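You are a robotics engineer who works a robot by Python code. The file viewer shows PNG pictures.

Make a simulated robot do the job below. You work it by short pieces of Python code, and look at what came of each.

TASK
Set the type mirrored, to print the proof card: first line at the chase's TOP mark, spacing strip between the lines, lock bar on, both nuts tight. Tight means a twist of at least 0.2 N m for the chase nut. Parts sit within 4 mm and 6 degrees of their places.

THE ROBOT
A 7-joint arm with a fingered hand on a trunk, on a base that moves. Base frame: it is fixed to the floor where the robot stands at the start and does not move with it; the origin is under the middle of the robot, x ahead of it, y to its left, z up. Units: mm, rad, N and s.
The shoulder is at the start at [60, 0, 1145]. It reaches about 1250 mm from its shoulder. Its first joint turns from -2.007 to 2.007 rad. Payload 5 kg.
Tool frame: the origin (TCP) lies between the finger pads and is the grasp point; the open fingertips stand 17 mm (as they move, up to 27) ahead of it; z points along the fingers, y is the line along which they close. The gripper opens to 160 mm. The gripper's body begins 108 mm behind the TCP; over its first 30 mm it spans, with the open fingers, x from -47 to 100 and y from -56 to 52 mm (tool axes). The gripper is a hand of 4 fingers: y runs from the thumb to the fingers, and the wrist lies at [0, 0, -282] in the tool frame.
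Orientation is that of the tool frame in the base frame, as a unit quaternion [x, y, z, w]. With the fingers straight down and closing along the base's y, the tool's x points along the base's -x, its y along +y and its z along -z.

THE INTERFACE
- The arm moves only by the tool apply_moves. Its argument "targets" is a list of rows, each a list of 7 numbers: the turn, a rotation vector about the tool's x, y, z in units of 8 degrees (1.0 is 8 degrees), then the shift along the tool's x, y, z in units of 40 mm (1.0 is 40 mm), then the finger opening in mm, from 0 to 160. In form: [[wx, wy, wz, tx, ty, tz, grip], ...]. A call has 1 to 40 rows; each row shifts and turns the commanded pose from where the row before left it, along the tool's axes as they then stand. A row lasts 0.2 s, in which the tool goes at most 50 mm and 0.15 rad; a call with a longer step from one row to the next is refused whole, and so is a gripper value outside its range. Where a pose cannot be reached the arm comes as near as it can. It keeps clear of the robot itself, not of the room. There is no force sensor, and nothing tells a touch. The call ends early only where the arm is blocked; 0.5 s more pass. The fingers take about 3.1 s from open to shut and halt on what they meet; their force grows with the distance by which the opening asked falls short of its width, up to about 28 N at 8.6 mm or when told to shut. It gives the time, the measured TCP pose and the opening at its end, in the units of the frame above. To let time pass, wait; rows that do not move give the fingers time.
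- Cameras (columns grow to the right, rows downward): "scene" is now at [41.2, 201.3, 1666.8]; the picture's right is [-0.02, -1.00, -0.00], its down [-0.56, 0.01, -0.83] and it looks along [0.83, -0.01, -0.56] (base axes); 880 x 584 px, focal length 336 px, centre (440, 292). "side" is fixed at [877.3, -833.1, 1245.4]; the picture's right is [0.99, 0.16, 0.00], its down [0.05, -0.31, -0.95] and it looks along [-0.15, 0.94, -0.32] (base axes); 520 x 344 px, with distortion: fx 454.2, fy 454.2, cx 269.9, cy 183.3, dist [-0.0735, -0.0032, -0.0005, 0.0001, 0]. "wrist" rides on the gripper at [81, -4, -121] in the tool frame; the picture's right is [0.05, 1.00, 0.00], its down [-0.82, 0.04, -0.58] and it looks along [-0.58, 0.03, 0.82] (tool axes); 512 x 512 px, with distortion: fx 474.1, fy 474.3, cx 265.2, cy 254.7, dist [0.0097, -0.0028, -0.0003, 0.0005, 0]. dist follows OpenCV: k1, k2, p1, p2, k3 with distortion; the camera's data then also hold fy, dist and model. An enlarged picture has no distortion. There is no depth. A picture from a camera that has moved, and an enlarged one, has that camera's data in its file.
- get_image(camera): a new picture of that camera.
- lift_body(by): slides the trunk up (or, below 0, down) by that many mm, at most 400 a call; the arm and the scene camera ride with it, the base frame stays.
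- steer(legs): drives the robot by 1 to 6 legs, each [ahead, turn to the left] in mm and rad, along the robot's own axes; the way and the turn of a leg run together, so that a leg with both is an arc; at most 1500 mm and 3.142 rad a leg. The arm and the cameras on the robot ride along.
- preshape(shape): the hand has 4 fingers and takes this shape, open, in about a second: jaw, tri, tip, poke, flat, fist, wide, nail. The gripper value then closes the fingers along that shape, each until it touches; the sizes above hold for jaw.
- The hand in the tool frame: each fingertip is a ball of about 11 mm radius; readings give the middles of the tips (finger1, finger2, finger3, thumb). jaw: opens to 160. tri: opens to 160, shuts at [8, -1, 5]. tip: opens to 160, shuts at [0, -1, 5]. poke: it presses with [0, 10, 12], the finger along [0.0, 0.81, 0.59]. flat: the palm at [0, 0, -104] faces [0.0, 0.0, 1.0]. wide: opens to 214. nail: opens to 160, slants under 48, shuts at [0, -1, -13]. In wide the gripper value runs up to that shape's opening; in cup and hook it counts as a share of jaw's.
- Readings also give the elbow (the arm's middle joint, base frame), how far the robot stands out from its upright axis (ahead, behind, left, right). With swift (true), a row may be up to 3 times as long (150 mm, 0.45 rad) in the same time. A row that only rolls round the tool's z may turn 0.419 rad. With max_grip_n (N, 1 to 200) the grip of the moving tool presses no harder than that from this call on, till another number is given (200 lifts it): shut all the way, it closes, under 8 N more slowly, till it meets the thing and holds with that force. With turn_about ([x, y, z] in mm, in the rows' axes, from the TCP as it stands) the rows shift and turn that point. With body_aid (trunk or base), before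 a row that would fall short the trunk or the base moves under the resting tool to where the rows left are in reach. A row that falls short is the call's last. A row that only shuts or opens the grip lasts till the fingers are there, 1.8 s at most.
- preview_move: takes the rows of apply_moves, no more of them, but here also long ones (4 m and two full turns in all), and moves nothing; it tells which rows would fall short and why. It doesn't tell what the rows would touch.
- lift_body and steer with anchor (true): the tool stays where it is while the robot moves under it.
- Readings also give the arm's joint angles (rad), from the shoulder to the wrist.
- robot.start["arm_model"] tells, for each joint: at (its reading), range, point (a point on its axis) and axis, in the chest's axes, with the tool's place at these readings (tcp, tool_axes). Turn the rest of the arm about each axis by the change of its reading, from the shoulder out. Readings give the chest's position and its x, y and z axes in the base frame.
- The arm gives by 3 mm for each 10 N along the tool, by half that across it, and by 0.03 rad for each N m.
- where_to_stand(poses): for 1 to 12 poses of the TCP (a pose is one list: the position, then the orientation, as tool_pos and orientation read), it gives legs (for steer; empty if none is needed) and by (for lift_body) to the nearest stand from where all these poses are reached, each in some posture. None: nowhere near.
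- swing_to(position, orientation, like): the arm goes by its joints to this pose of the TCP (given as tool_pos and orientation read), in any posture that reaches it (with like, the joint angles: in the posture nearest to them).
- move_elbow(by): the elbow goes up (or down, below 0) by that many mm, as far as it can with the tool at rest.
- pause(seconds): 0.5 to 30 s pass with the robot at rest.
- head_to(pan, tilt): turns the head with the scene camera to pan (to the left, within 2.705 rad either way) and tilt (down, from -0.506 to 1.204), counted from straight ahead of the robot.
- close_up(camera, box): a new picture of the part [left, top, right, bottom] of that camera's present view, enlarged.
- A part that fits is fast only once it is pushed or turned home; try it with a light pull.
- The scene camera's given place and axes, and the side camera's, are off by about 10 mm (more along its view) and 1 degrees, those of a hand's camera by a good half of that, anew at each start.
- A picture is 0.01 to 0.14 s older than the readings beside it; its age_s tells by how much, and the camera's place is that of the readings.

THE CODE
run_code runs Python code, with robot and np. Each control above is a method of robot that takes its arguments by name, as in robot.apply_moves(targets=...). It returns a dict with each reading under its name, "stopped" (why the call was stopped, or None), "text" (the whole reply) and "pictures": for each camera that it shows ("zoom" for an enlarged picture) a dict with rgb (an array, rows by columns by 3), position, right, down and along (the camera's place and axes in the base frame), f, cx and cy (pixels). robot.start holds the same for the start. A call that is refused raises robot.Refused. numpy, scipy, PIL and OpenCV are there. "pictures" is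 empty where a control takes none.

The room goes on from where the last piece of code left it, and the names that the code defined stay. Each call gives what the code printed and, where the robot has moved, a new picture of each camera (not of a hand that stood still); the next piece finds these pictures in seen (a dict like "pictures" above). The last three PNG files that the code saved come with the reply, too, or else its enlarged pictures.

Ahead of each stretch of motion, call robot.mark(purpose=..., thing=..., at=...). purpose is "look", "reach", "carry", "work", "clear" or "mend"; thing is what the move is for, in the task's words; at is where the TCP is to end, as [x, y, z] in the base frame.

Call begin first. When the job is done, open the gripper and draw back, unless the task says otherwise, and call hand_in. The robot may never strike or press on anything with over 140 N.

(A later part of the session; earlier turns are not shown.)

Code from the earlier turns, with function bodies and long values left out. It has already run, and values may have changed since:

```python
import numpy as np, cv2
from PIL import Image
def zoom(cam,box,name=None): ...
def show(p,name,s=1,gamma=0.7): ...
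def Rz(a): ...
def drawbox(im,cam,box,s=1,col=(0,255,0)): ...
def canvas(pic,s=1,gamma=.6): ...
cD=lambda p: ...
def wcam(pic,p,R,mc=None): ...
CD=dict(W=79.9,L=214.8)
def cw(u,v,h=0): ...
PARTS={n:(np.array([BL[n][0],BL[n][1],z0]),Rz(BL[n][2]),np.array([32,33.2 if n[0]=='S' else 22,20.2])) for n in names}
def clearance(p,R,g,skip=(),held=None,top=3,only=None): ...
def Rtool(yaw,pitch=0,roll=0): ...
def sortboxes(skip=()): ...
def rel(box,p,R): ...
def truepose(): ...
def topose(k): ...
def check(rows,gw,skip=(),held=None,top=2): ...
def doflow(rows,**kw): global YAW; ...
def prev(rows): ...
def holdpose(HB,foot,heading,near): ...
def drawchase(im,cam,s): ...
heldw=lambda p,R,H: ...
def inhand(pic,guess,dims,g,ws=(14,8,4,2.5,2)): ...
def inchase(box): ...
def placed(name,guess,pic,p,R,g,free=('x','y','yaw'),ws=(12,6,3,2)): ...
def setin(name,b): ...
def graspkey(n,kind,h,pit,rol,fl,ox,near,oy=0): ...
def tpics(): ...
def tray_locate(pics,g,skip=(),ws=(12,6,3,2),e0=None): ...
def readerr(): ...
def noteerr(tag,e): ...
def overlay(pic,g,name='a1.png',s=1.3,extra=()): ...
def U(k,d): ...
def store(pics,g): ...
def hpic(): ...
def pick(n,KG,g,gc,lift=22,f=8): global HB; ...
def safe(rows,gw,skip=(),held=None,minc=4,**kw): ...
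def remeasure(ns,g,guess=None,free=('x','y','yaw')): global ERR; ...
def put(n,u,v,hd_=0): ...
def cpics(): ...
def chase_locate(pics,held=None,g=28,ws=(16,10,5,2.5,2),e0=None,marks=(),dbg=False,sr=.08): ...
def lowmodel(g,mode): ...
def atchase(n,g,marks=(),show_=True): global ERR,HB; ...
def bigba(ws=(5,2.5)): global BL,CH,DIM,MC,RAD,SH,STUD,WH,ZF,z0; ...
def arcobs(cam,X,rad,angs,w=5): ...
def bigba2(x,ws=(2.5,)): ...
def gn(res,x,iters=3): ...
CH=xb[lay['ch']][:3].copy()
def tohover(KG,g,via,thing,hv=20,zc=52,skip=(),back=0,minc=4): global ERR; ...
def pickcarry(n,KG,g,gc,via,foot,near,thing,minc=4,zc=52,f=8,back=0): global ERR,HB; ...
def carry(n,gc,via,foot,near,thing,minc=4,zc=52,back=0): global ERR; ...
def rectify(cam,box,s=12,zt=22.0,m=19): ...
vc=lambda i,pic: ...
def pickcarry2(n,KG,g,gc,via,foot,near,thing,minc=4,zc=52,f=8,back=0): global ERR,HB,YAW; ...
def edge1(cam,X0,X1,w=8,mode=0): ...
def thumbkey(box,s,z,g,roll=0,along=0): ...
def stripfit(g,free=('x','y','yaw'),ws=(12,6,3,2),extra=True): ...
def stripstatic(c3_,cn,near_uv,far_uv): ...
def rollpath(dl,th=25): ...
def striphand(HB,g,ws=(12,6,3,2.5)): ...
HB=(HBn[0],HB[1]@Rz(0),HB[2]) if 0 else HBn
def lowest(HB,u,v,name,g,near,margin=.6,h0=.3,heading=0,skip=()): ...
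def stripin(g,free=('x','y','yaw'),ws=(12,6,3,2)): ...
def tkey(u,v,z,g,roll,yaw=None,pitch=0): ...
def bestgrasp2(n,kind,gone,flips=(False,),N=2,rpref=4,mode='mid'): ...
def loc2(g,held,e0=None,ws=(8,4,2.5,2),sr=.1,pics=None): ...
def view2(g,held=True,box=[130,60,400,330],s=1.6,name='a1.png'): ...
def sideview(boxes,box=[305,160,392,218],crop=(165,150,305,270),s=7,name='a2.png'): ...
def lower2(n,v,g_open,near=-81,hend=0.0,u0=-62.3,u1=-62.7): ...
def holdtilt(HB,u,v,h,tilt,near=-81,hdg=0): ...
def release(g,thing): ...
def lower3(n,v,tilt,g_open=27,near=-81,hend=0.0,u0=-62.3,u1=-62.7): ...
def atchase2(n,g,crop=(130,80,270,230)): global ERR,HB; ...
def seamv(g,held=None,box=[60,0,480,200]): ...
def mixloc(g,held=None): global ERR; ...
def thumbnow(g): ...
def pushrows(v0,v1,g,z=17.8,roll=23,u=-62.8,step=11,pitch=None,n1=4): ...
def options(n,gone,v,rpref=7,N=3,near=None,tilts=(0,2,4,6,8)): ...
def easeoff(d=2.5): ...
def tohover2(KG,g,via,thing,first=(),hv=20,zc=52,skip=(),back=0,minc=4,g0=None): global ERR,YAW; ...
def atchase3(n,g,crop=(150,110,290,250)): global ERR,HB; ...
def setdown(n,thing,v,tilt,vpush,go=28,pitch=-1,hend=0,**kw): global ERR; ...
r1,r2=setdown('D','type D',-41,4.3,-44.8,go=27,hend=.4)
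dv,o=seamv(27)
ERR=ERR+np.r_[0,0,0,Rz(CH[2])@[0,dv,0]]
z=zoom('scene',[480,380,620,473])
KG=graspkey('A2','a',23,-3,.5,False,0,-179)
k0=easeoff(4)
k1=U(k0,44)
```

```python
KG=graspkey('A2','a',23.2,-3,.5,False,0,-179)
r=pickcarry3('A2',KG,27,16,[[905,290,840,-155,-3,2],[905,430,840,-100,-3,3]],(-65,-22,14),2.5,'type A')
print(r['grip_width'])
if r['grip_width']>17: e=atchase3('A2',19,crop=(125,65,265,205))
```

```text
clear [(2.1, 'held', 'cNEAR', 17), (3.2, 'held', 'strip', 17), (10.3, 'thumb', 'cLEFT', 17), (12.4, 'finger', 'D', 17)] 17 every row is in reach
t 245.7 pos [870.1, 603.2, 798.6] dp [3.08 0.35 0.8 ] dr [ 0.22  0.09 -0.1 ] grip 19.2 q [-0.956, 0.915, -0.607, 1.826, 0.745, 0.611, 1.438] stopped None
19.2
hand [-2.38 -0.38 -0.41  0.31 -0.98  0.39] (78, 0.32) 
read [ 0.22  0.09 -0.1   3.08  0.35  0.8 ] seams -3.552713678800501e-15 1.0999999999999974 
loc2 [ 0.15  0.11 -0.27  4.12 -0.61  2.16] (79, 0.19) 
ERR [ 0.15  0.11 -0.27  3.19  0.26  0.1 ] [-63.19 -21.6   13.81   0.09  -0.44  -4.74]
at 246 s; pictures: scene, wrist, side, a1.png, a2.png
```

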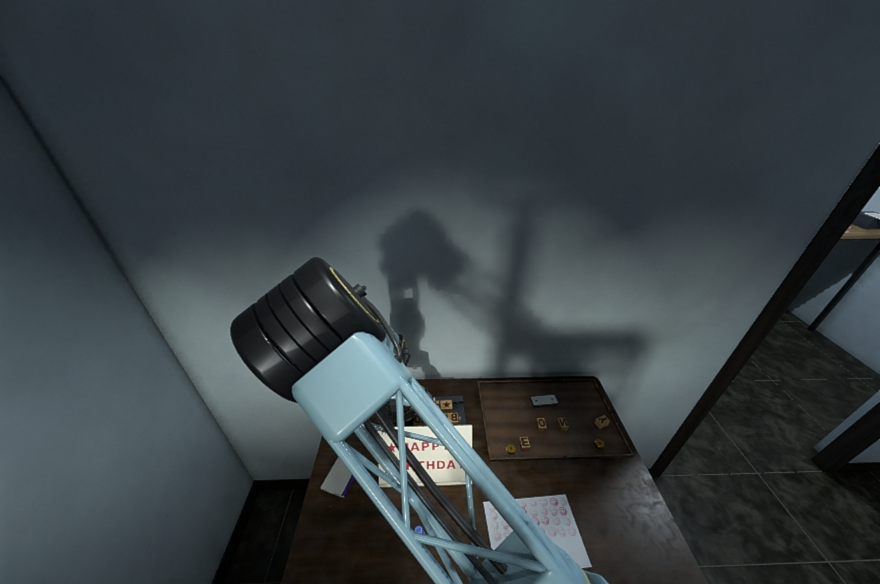

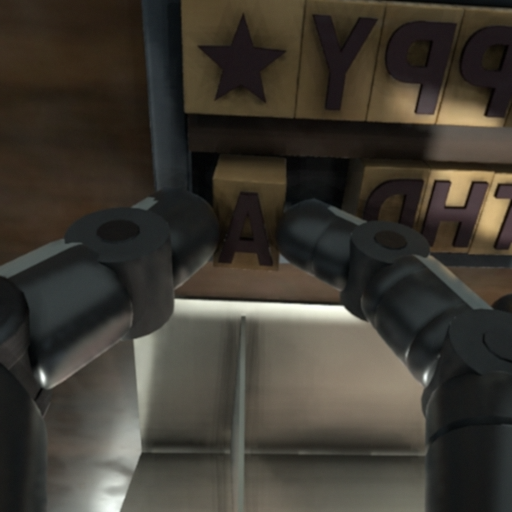

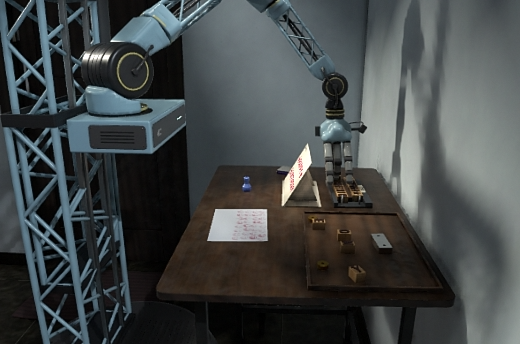

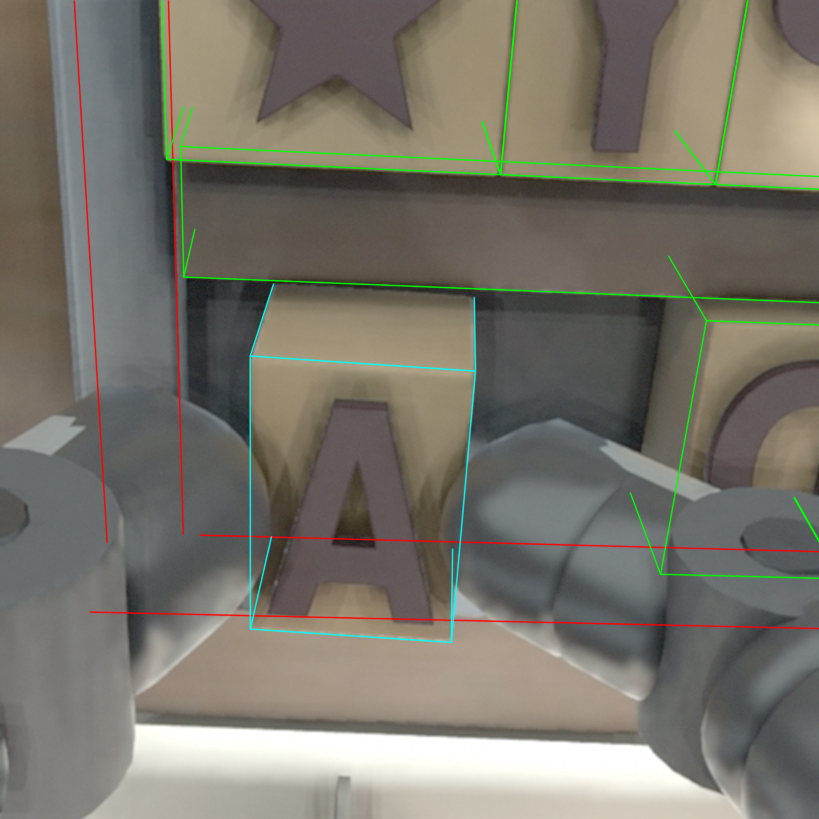

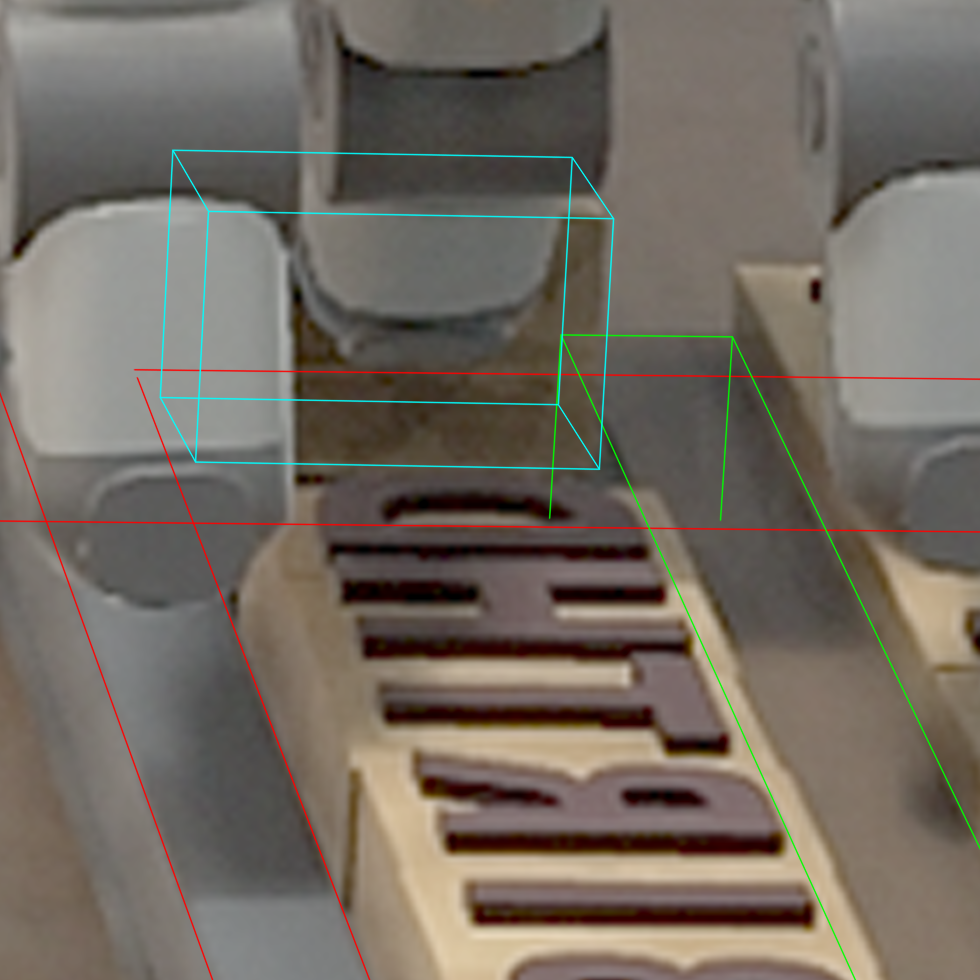

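```python
ERR=ERR+np.r_[0,0,0,Rz(CH[2])@[-.3,0,0]]
best=None
for t in (3.5,4,4.5,5,5.5):
    for hh in np.arange(0,10,.1):
        k=holdtilt(HB,-62.7,-21.5,hh,t);c=clearance(*topose(k),26,skip=['A2'],top=3);c2=clearance(*topose(k),19,skip=['A2'],top=1)
        if min(c[0][0],c2[0][0])>=.9: print(t,round(hh,1),k[5],c);break
```

```text
3.5 3.6 1.6012044406865922 [(0.9, 'thumb', 'cLEFT'), (1.4, 'spare', 'A1'), (2.7, 'finger', 'D')]
4 3.8 2.102082077076681 [(0.9, 'thumb', 'cLEFT'), (2.5, 'spare', 'A1'), (3.3, 'finger', 'D')]
4.5 3.9 2.6029616631648 [(0.9, 'thumb', 'cLEFT'), (3.4, 'spare', 'A1'), (3.7, 'finger', 'D')]
5 4.1 3.103843016673269 [(0.9, 'thumb', 'cLEFT'), (4.2, 'finger', 'D'), (4.5, 'spare', 'A1')]
5.5 4.2 3.604725955084085 [(0.9, 'thumb', 'cLEFT'), (4.6, 'finger', 'D'), (5.5, 'spare', 'A1')]
at 246 s; pictures: none, as the robot has not moved
```

```python
z0r=readerr()[5]
r=lower3('A2',-21.5,4.3,hend=3.9,g_open=26);print(readerr())
H2_,x_,q2=inhand(hpic(),HB,HB[2],19,ws=(10,5,2.5,2));print('in hand',x_,q2)
if r['stopped'] or readerr()[5]-z0r>2.6 or np.abs(x_[:3]).max()>5: raise RuntimeError('not down')
r=release(26,'type A');put('A2',-62.7,-21.5)
dv,o=seamv(26);ERR=ERR+np.r_[0,0,0,Rz(CH[2])@[0,dv,0]];print('seams',dv,o,thumbnow(26),readerr())
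view2(26,held=False,box=[60,0,480,420],s=1.6)
```

```text
[-63.49 -21.6   13.81   0.09  -0.44  -4.74] [870.49 603.06 788.81 -80.9   -3.4    2.4 ] [(0.9, 'thumb', 'cLEFT'), (3.1, 'spare', 'A1'), (3.6, 'finger', 'D')]
t 247.4 pos [871.7, 602.0, 790.0] dp [ 4.1  -0.86  1.29] dr [ 0.1   0.02 -0.11] grip 19.2 q [-0.944, 0.92, -0.59, 1.831, 0.761, 0.585, 1.424] stopped None
[ 0.1   0.02 -0.11  4.1  -0.86  1.29]
in hand [ 0.07 -0.02  0.11 -0.22 -0.01  0.36] (58, 0.17)
seams 0.599999999999997 [np.float64(-0.7), np.float64(-0.6), np.float64(-0.6)] [-62.98   5.83  28.18] [ 0.1   0.02 -0.11  4.   -0.76  1.49]
at 249 s; pictures: scene, wrist, side, a1.png
```

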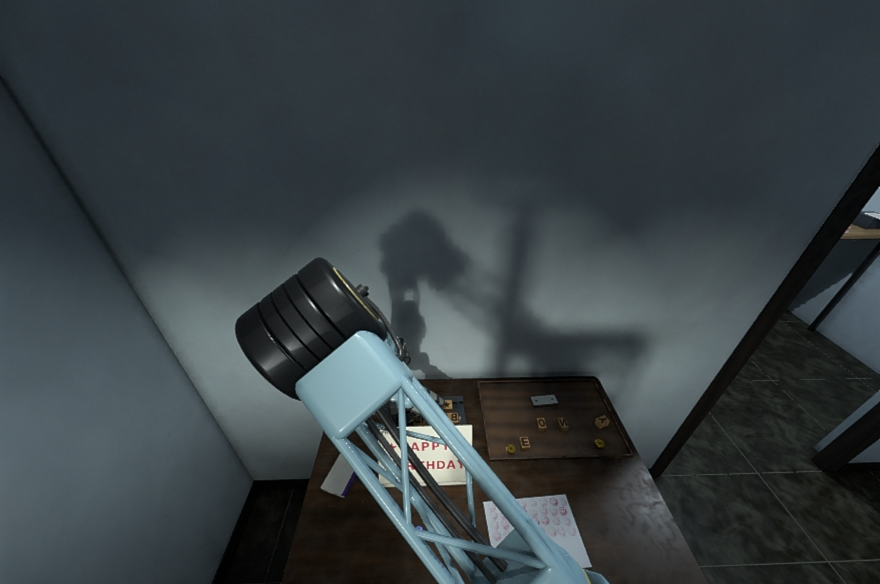

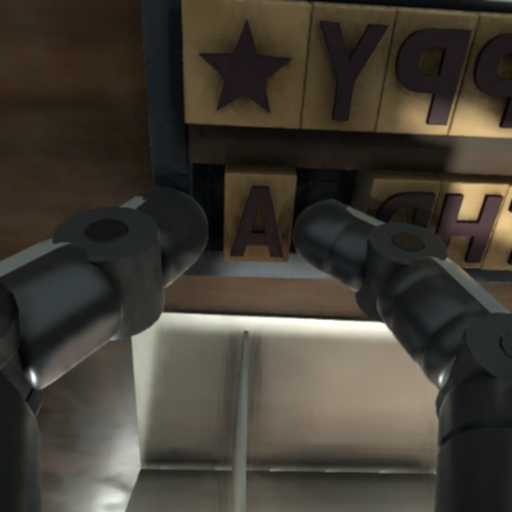

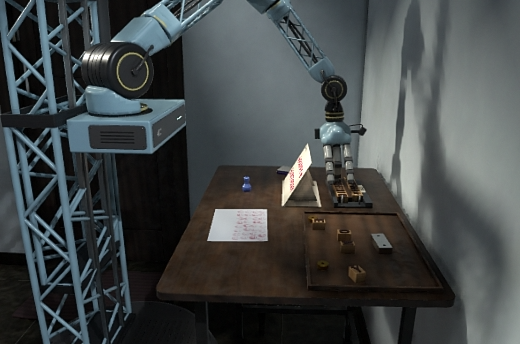

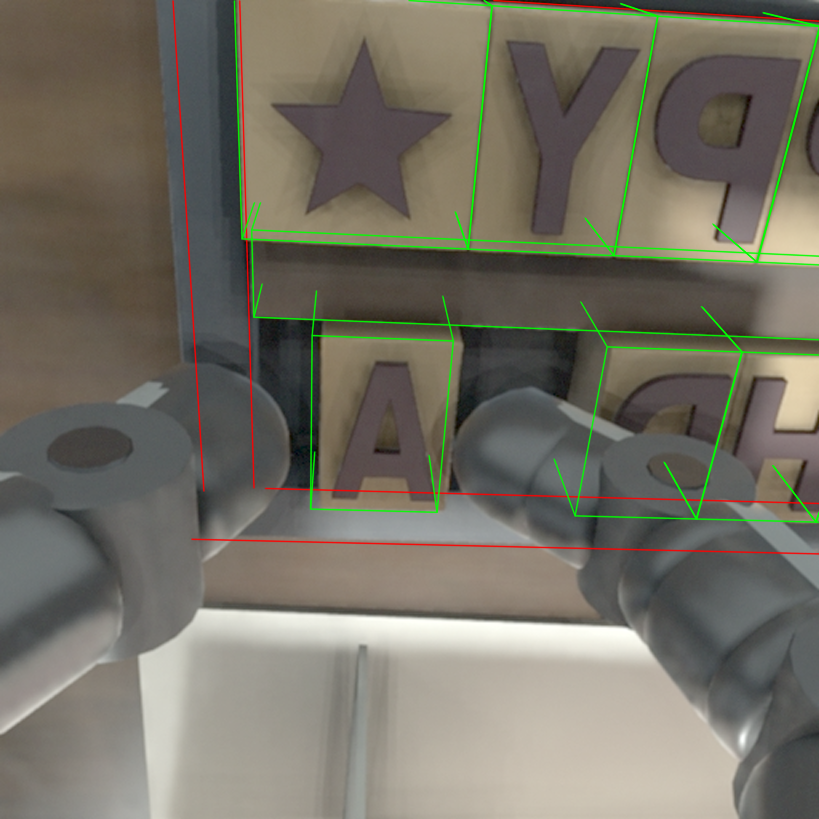

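```python
put('A2',-62.7,-22.8)
r1,r2=pushrows(1.5,-24.3,26,z=28.2,roll=13.5,pitch=-2,n1=3,step=9)
print(check(r1,26),check(r1+r2,26,['A2']),prev(r1+r2))
robot.mark(purpose='work',thing='type A',at=[float(x) for x in r2[-1][0][:3]])
r=doflow(r1+r2)
put('A2',-62.7,-45.6)
dv,o=seamv(26);ERR=ERR+np.r_[0,0,0,Rz(CH[2])@[0,dv,0]];print('seams',dv,o,thumbnow(26))
view2(26,held=False,box=[60,0,480,420],s=1.6)
for r_ in bestgrasp2('Y1','b',[],N=4): print(r_)
```

```text
([(0.9, 'thumb', 'cLEFT', 1), (2.5, 'thumb', 'A2', 3), (3.5, 'finger', 'A2', 1), (4.4, 'finger', 'D', 1), (6.2, 'spare', 'A1', 1), (8.1, 'spare', 'H2', 1)], 3) ([(0.9, 'thumb', 'cLEFT', 1), (3.9, 'finger', 'D', 5), (6.2, 'spare', 'A1', 1), (6.7, 'finger', 'H1', 7), (8.1, 'spare', 'H2', 1), (8.1, 'thumb', 'strip', 4)], 7) every row is in reach
t 250.8 pos [876.7, 575.0, 796.1] dp [4.29 0.41 2.49] dr [ 0.02 -0.03 -0.15] grip 26.3 q [-1.063, 1.007, -0.738, 1.778, 0.62, 0.698, 1.587] stopped None
seams 0.19999999999999662 [np.float64(-0.4), np.float64(-0.2), np.float64(-0.1), np.float64(0.2), np.float64(0.7)] [-62.8 -24.1  28.2]
(np.float64(2.29), False, 20, 0, 4, 0, 1, [(1.7, 'thumb', 'rim0'), (2.9, 'mid', 'N'), (3.7, 'thumb', 'tray')])
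(np.float64(2.27), False, 21, 0, 4, 0, 0, [(1.8, 'thumb', 'rim0'), (4.0, 'mid', 'N'), (4.7, 'thumb', 'tray')])
(np.float64(2.17), False, 21, 0, 4, 0, 1, [(2.4, 'thumb', 'rim0'), (3.9, 'mid', 'N'), (4.7, 'thumb', 'tray')])
(np.float64(2.09), False, 20, 5, 4, 0, 1, [(1.7, 'thumb', 'rim0'), (3.3, 'thumb', 'tray'), (5.5, 'mid', 'N')])
at 251 s; pictures: scene, wrist, side, a1.png
```

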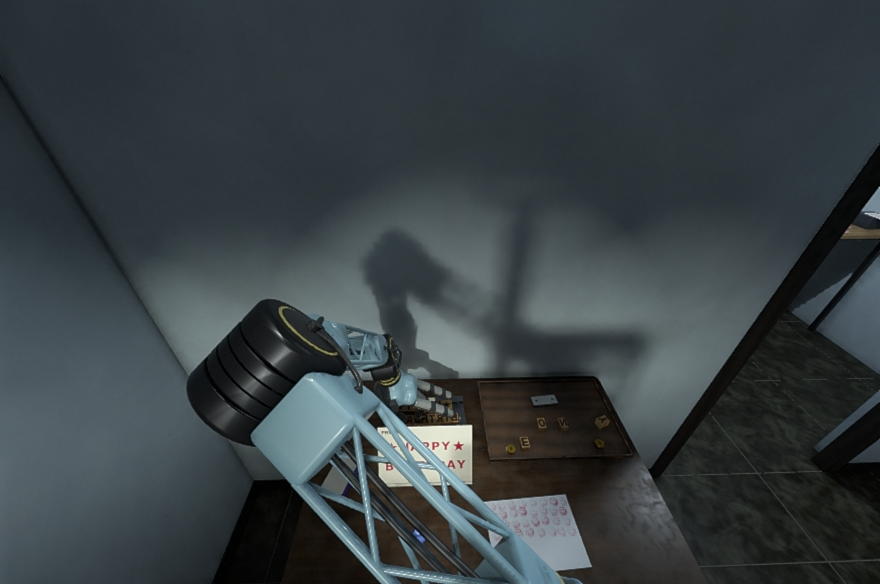

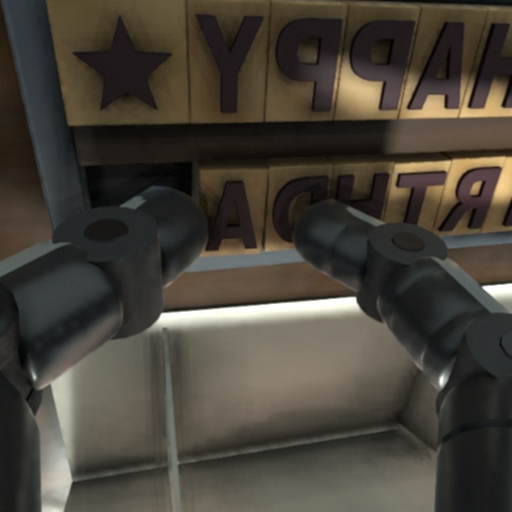

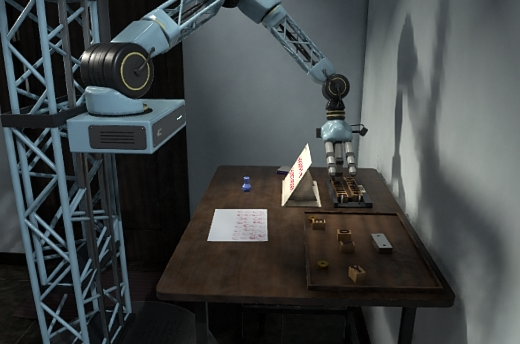

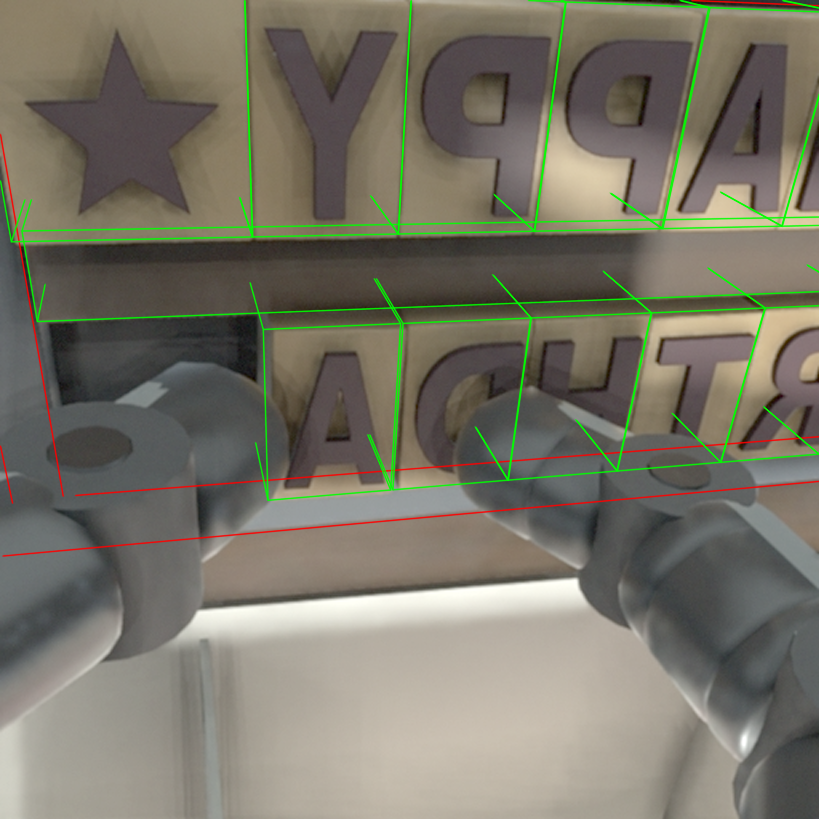

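```python
KG=graspkey('Y1','b',22.5,2,5,False,0,118,oy=.5);print(KG,clearance(*topose(KG),0,skip=['Y1'],top=4,only=lowmodel(38,'both')))
c,R=rel(PARTS['Y1'],*topose(KG));H_=(c,R,sortboxes()['Y1'][2])
print(lowest(H_,-62.8,-14,'Y1',(29,35),9,margin=.8))
k0=easeoff(3);k0[2]+=6;k1=U(k0,36);k1[5]=11;k1[3]+=4
r=tohover2(KG,38,[[912,410,842,-25,-1,8],[930,140,842,78,1,5]],'type Y',first=[k0,k1])
```

```text
[934.29   4.97 781.81 118.16   2.     5.  ] [(2.5, 'thumb', 'rim0'), (5.4, 'thumb', 'tray'), (6.2, 'spare', 'N'), (8.7, 'thumb', 'table')]
(array([870.01, 609.83, 791.54,   9.25,   2.  ,   5.  ]), np.float64(8.500000000000002), (0.8, 'finger', 'S2'))
clear [(11.5, 'thumb', 'A2', 1), (12.7, 'thumb', 'Y1', 28), (12.7, 'thumb', 'strip', 1), (15.0, 'finger', 'D', 1), (15.0, 'finger', 'H1', 1)] 28 every row is in reach
t 257.5 pos [934.3, 5.5, 803.6] dp [1.61 0.33 2.19] dr [ 0.21 -0.09 -0.31] grip 37.5 q [0.867, 0.881, 0.485, 1.784, -0.483, 0.644, -2.079] stopped None
[ 0.08  0.01 -0.19  1.35  1.04  1.09] (53, 0.39) [ 0.21 -0.09 -0.31  1.61  0.33  2.19]
at 258 s; pictures: scene, wrist, side, a1.png
```

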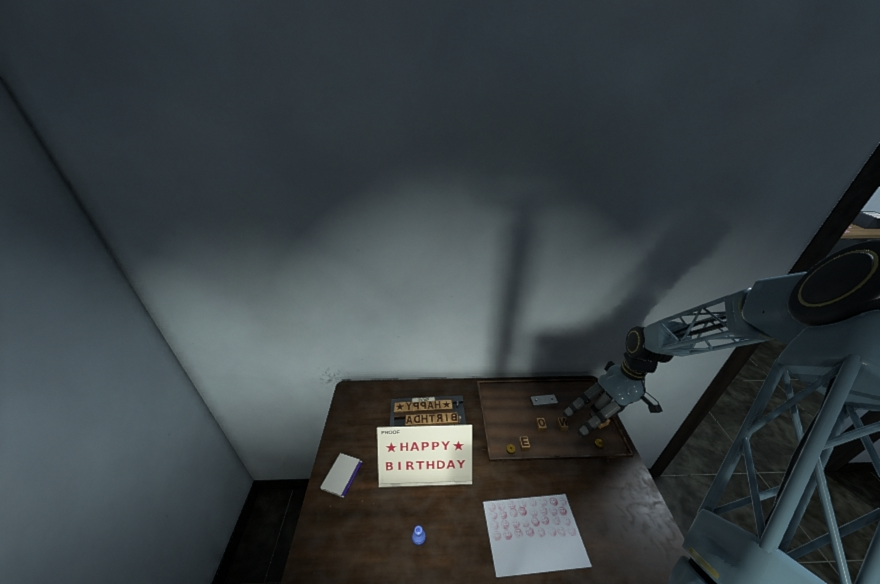

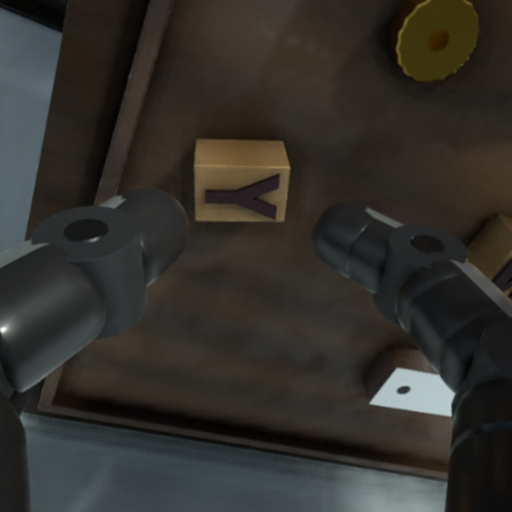

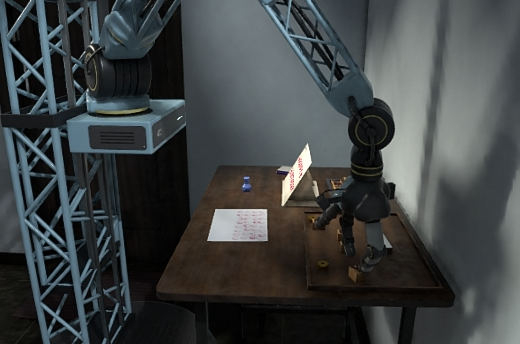

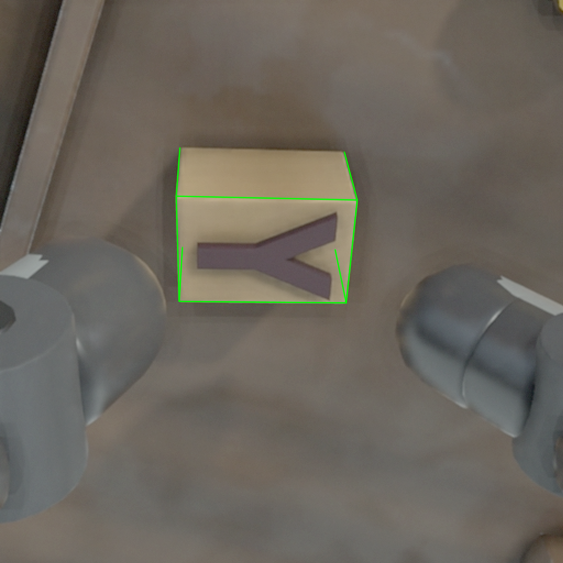

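```python
NUTPIC2=wcam(zoom('wrist',[385,0,485,100]),*truepose())
KG=graspkey('Y1','b',23,2,5,False,0,118,oy=.5)
r=pickcarry2('Y1',KG,38,26,[[925,150,842,82,2,5],[895,440,842,22,2,5]],(-64.5,-17,14.5),9,'type Y')
print(r['grip_width'])
if r['grip_width']>27:
    cp,hb=atchase('Y1',29)
    sideview([(heldw(*truepose(),HB),(0,255,255))],crop=(120,65,260,205))
```

```text
clear [(2.6, 'held', 'cNEAR', 19), (2.7, 'held', 'strip', 19), (6.6, 'held', 'A2', 19), (6.6, 'held', 'cLEFT', 19)] 19 every row is in reach
t 264.0 pos [869.7, 607.9, 800.4] dp [3.21 1.23 2.83] dr [ 0.08 -0.39 -0.01] grip 29.0 q [-0.686, 0.805, -0.225, 1.855, 0.208, 0.436, 0.295] stopped None
29.0
err [ 0.07 -0.44 -0.01  2.14  2.25  3.9 ] (78, 0.6) read [ 0.08 -0.39 -0.01  3.21  1.23  2.83]
hand [ 1.67 -0.35  0.45  0.61 -0.77 -0.08] (63, 0.29) held at [-64.69 -14.16  17.99  -0.45  -1.16  -0.32]
at 264 s; pictures: scene, wrist, side, a1.png, a2.png
```

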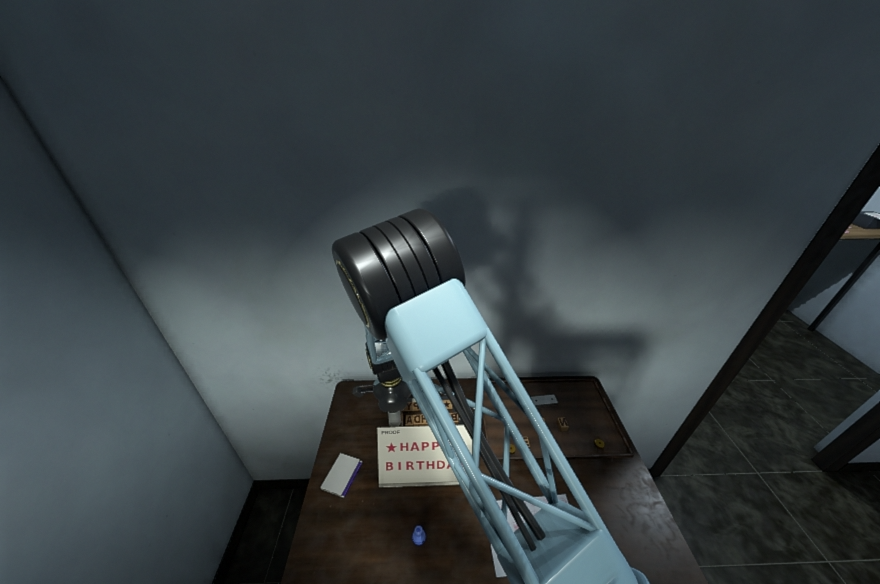

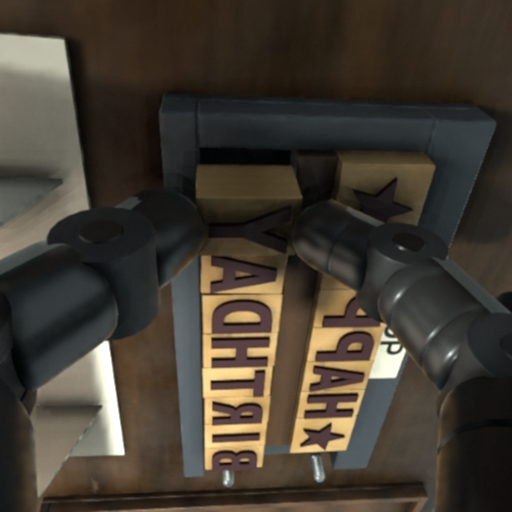

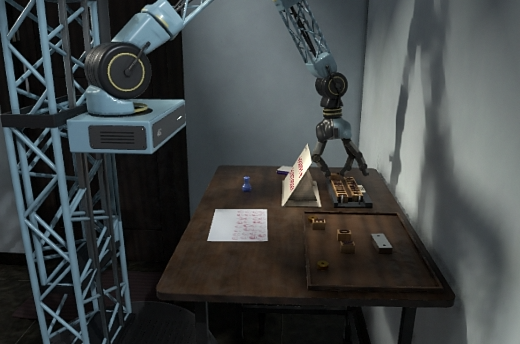

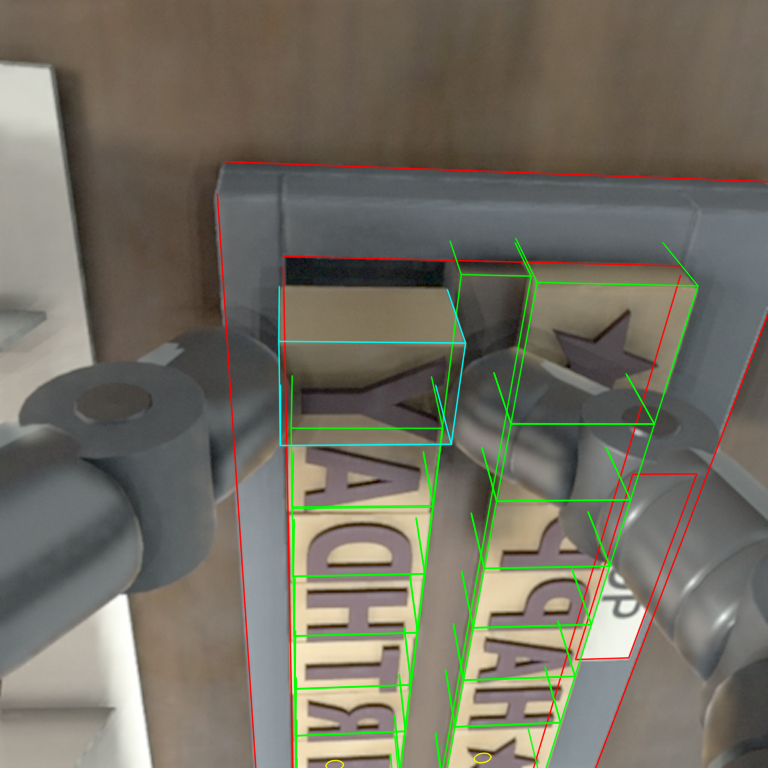

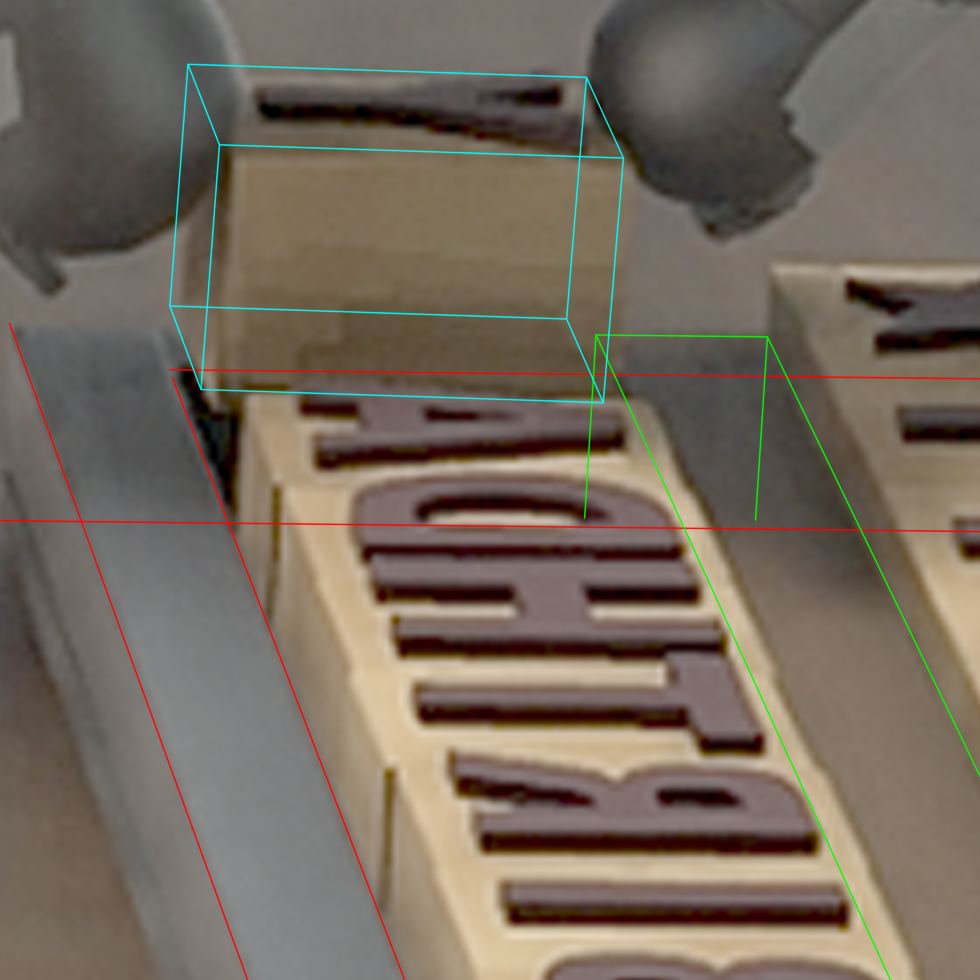

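```python
view2(29,box=[170,120,350,300],s=1.8)
z=zoom('side',[318,168,350,189]);cam=cD(z);im=canvas(z,2,.45);drawchase(im,cam,2)
for m in ('strip','S2','A2'): drawbox(im,cam,PARTS[m],2)
drawbox(im,cam,heldw(*truepose(),HB),2,(0,255,255));Image.fromarray(im).save('a2.png')
```

```text
at 264 s; pictures: a1.png, a2.png
```

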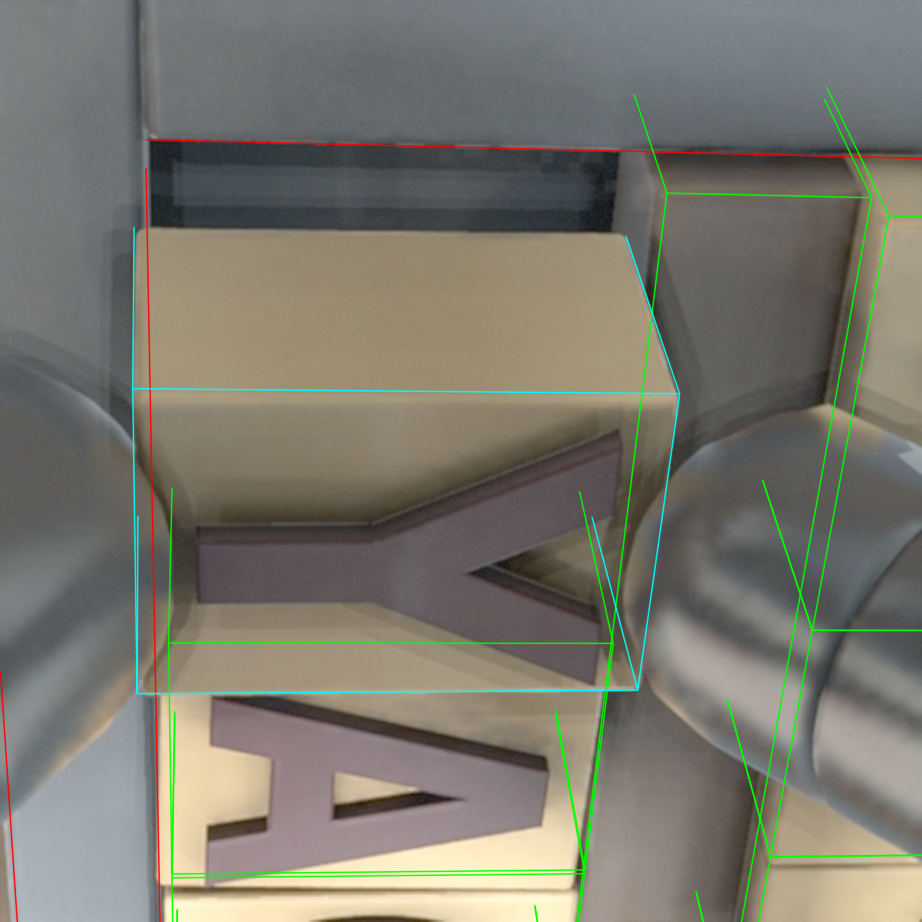

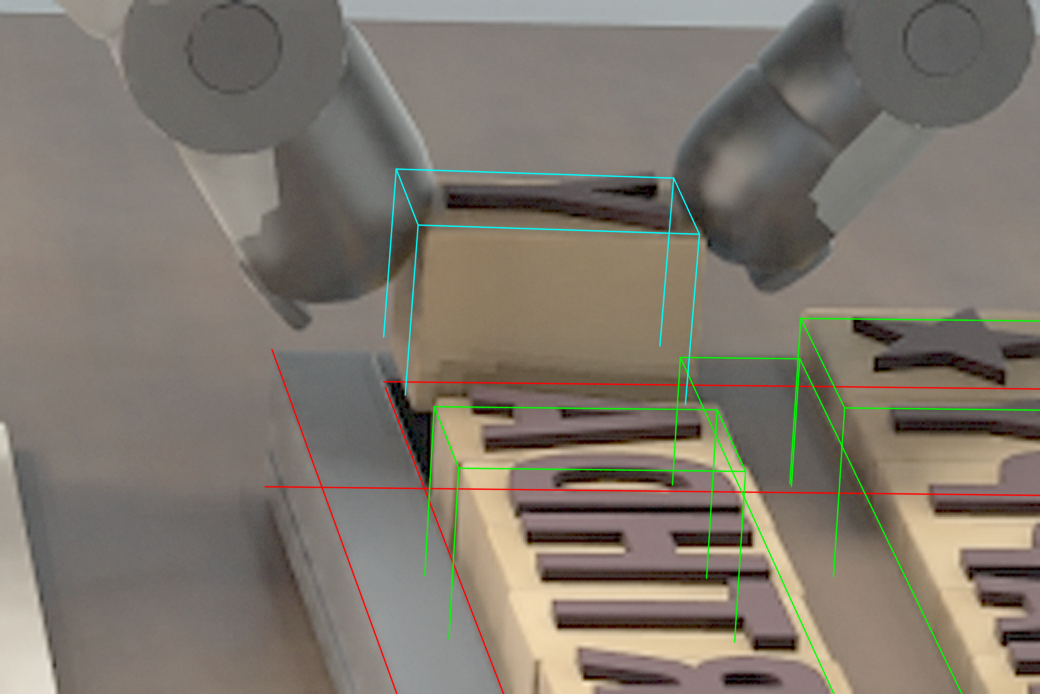

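```python
ERR=ERR+np.r_[0,0,0,Rz(CH[2])@[.1,-1.1,-1.6]];print(inchase(heldw(*truepose(),HB)))
k3,h3,c3=lowest(HB,-62.9,-15,'Y1',(29,34.5),9,margin=.7);print(k3,h3,c3,clearance(*topose(k3),34.5,skip=['Y1'],top=4))
k1=holdpose(HB,cw(-64,-15,14.2),CH[2],9);k2=holdpose(HB,cw(-62.7,-15,13.2),CH[2],9)
z0r=readerr()[5]
r=doflow([(k1,26),(k2,26),(k2*.9+k3*.1,26),((k2+k3)/2,26),(k3,26)]);print(readerr())
H2_,x_,q2=inhand(hpic(),HB,HB[2],29,ws=(10,5,2.5,2));print('in hand',x_,q2)
view2(29,box=[170,120,350,300],s=1.6)
z=zoom('side',[318,168,350,189]);cam=cD(z);im=canvas(z,2,.45);drawchase(im,cam,2)
drawbox(im,cam,heldw(*truepose(),HB),2,(0,255,255));Image.fromarray(im).save('a2.png')
```

```text
[-64.59 -15.26  16.39  -0.45  -1.16  -0.32]
[870.01 608.15 790.58   9.73   1.7    6.66] 7.1000000000000005 (0.7, 'thumb', 'cNEAR') [(0.8, 'finger', 'S2'), (1.3, 'thumb', 'cNEAR'), (4.3, 'finger', 'strip'), (7.2, 'thumb', 'rib-28')]
t 265.2 pos [870.2, 606.7, 791.2] dp [ 2.61 -0.27  2.92] dr [-0.05 -0.08  0.06] grip 29.0 q [-0.679, 0.817, -0.216, 1.862, 0.208, 0.4, 0.286] stopped None
[-0.05 -0.08  0.06  2.61 -0.27  2.92]
in hand [ 1.89 -0.09  0.65  0.38 -0.11 -0.81] (58, 0.17)
at 265 s; pictures: scene, wrist, side, a1.png, a2.png
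```

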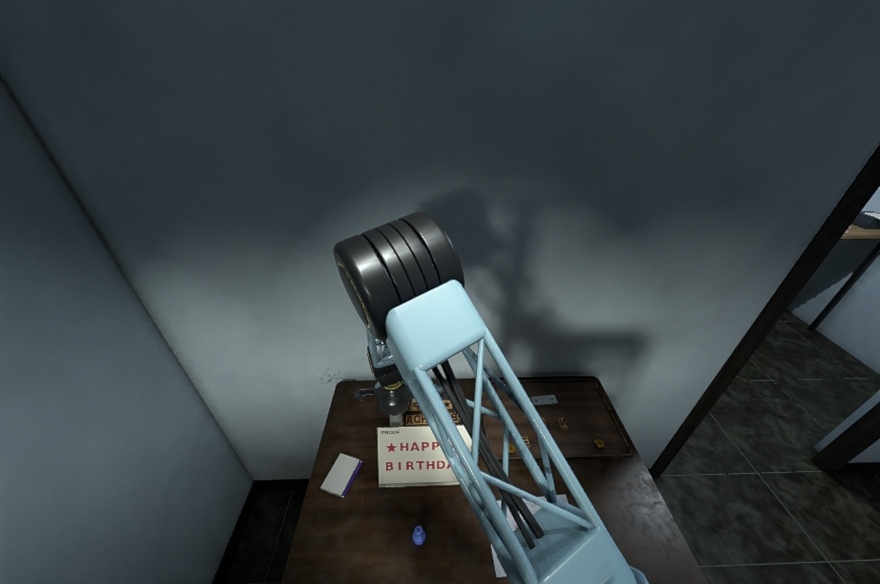

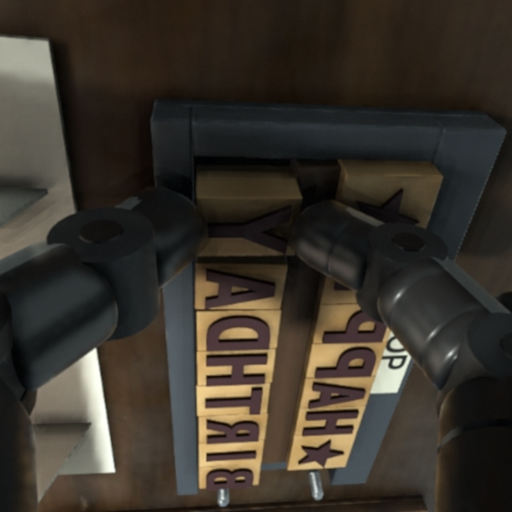

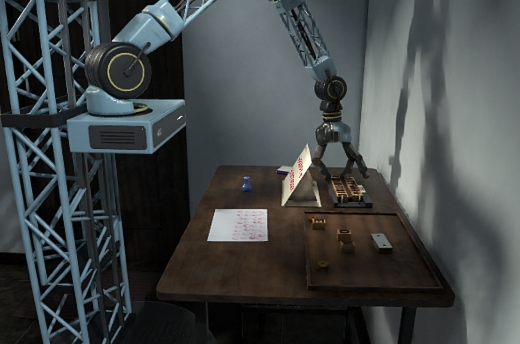

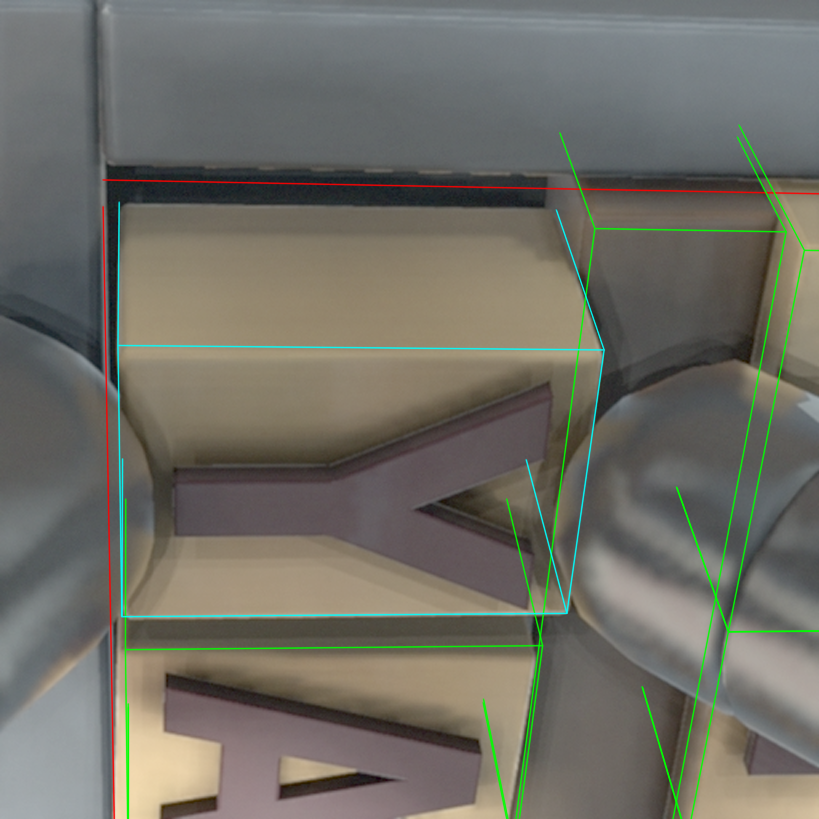

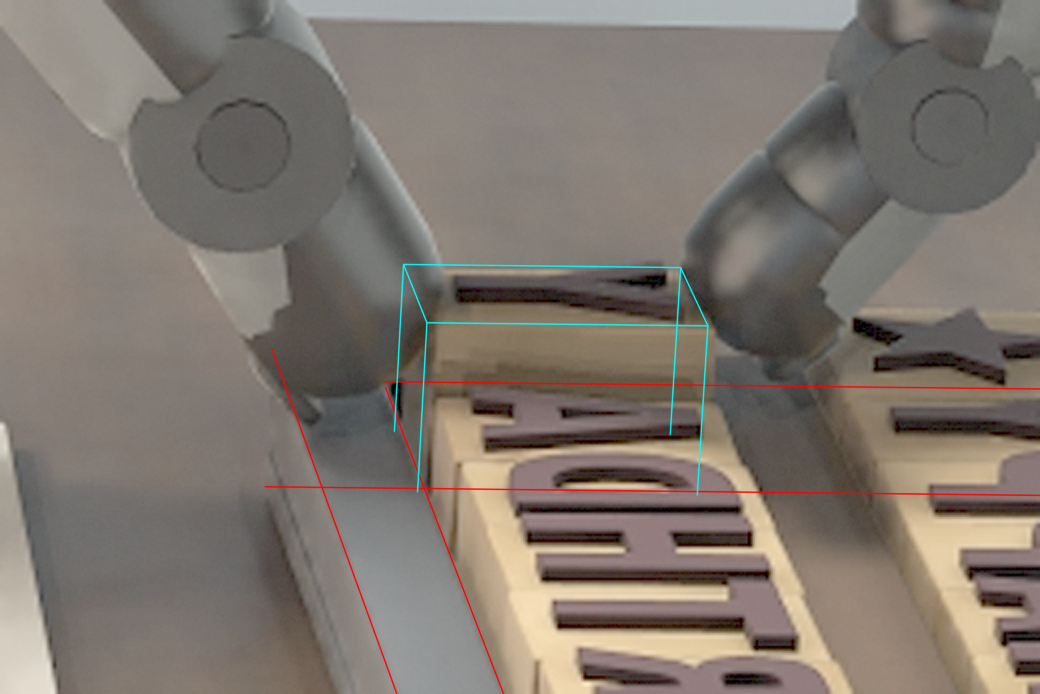

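```python
r=release(34.5,'type Y');put('Y1',-62.9,-16);print(r['grip_width'])
view2(34.5,held=False,box=[150,100,370,320],s=1.5)
def fkey(u,v,z,g,roll=0,yaw=None,pitch=0):
    yaw=CH[2] if yaw is None else yaw;R=Rtool(yaw,pitch,roll);return np.r_[cw(u,v,z)-R@[0,11+g/2,6],yaw,pitch,roll]
print(CD)
for g in (34.5,38,42):
  for roll in (0,-3,3):
    print(g,roll,[clearance(*topose(fkey(-49.5,v,15,g,roll)),g,top=4,skip=sk) for v,sk in((-203,[]),(-194,['B']),(-187,['B','strip']))])
```

```text
33.3
{'W': np.float64(79.90865896881976), 'L': np.float64(214.76165984398222)}
34.5 0 [[(-5.9, 'spare', 'cTOP'), (2.7, 'finger', 'B'), (2.8, 'finger', 'cFLOOR'), (4.3, 'finger', 'stud2')], [(-5.9, 'spare', 'cTOP'), (2.3, 'finger', 'stud2'), (2.8, 'finger', 'cFLOOR'), (4.4, 'thumb', 'cNEAR')], [(-5.9, 'spare', 'cTOP'), (2.4, 'finger', 'S1'), (2.8, 'finger', 'cFLOOR'), (4.0, 'finger', 'stud2')]]
34.5 -3 [[(-9.4, 'spare', 'cTOP'), (2.5, 'spare', 'cFLOOR'), (2.7, 'finger', 'B'), (4.3, 'finger', 'stud2')], [(-9.4, 'spare', 'cTOP'), (2.3, 'finger', 'stud2'), (2.5, 'spare', 'cFLOOR'), (3.7, 'finger', 'stud1')], [(-9.4, 'spare', 'cTOP'), (1.8, 'finger', 'S1'), (2.5, 'spare', 'cFLOOR'), (4.0, 'finger', 'stud2')]]
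34.5 3 [[(-2.4, 'spare', 'cTOP'), (2.7, 'finger', 'B'), (2.7, 'finger', 'cFLOOR'), (3.4, 'thumb', 'table')], [(-2.4, 'spare', 'cTOP'), (2.3, 'finger', 'stud2'), (2.7, 'finger', 'cFLOOR'), (3.4, 'thumb', 'table')], [(-2.4, 'spare', 'cTOP'), (2.7, 'finger', 'cFLOOR'), (3.0, 'finger', 'S1'), (3.4, 'thumb', 'table')]]
38 0 [[(-5.9, 'spare', 'cTOP'), (2.7, 'finger', 'B'), (2.8, 'finger', 'cFLOOR'), (4.2, 'spare', 'S1')], [(-5.9, 'spare', 'cTOP'), (2.3, 'finger', 'stud2'), (2.8, 'finger', 'cFLOOR'), (4.2, 'spare', 'S1')], [(-5.9, 'spare', 'cTOP'), (2.4, 'finger', 'S1'), (2.8, 'finger', 'cFLOOR'), (4.0, 'finger', 'stud2')]]
38 -3 [[(-9.3, 'spare', 'cTOP'), (2.6, 'spare', 'cFLOOR'), (2.7, 'finger', 'B'), (4.3, 'finger', 'stud2')], [(-9.3, 'spare', 'cTOP'), (2.3, 'finger', 'stud2'), (2.6, 'spare', 'cFLOOR'), (3.7, 'finger', 'stud1')], [(-9.3, 'spare', 'cTOP'), (1.8, 'finger', 'S1'), (2.6, 'spare', 'cFLOOR'), (4.0, 'finger', 'stud2')]]
38 3 [[(-2.5, 'spare', 'cTOP'), (2.7, 'finger', 'B'), (2.7, 'finger', 'cFLOOR'), (3.2, 'thumb', 'table')], [(-2.5, 'spare', 'cTOP'), (2.3, 'finger', 'stud2'), (2.7, 'finger', 'cFLOOR'), (3.2, 'thumb', 'table')], [(-2.5, 'spare', 'cTOP'), (2.7, 'finger', 'cFLOOR'), (3.0, 'finger', 'S1'), (3.2, 'thumb', 'table')]]
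42 0 [[(-5.9, 'spare', 'cTOP'), (2.3, 'spare', 'S1'), (2.7, 'finger', 'B'), (2.8, 'finger', 'cFLOOR')], [(-5.9, 'spare', 'cTOP'), (2.3, 'finger', 'stud2'), (2.3, 'spare', 'S1'), (2.8, 'finger', 'cFLOOR')], [(-5.9, 'spare', 'cTOP'), (2.3, 'spare', 'S1'), (2.8, 'finger', 'cFLOOR'), (4.0, 'finger', 'stud2')]]
42 -3 [[(-9.2, 'spare', 'cTOP'), (2.3, 'spare', 'S1'), (2.7, 'finger', 'B'), (2.7, 'spare', 'cFLOOR')], [(-9.2, 'spare', 'cTOP'), (2.3, 'finger', 'stud2'), (2.3, 'spare', 'S1'), (2.7, 'spare', 'cFLOOR')], [(-9.2, 'spare', 'cTOP'), (1.8, 'finger', 'S1'), (2.7, 'spare', 'cFLOOR'), (4.0, 'finger', 'stud2')]]
42 3 [[(-2.6, 'spare', 'cTOP'), (2.4, 'spare', 'S1'), (2.7, 'finger', 'B'), (2.7, 'finger', 'cFLOOR')], [(-2.6, 'spare', 'cTOP'), (2.3, 'finger', 'stud2'), (2.4, 'spare', 'S1'), (2.7, 'finger', 'cFLOOR')], [(-2.6, 'spare', 'cTOP'), (2.4, 'spare', 'S1'), (2.7, 'finger', 'cFLOOR'), (3.0, 'thumb', 'table')]]
at 266 s; pictures: scene, wrist, side, a1.png
```

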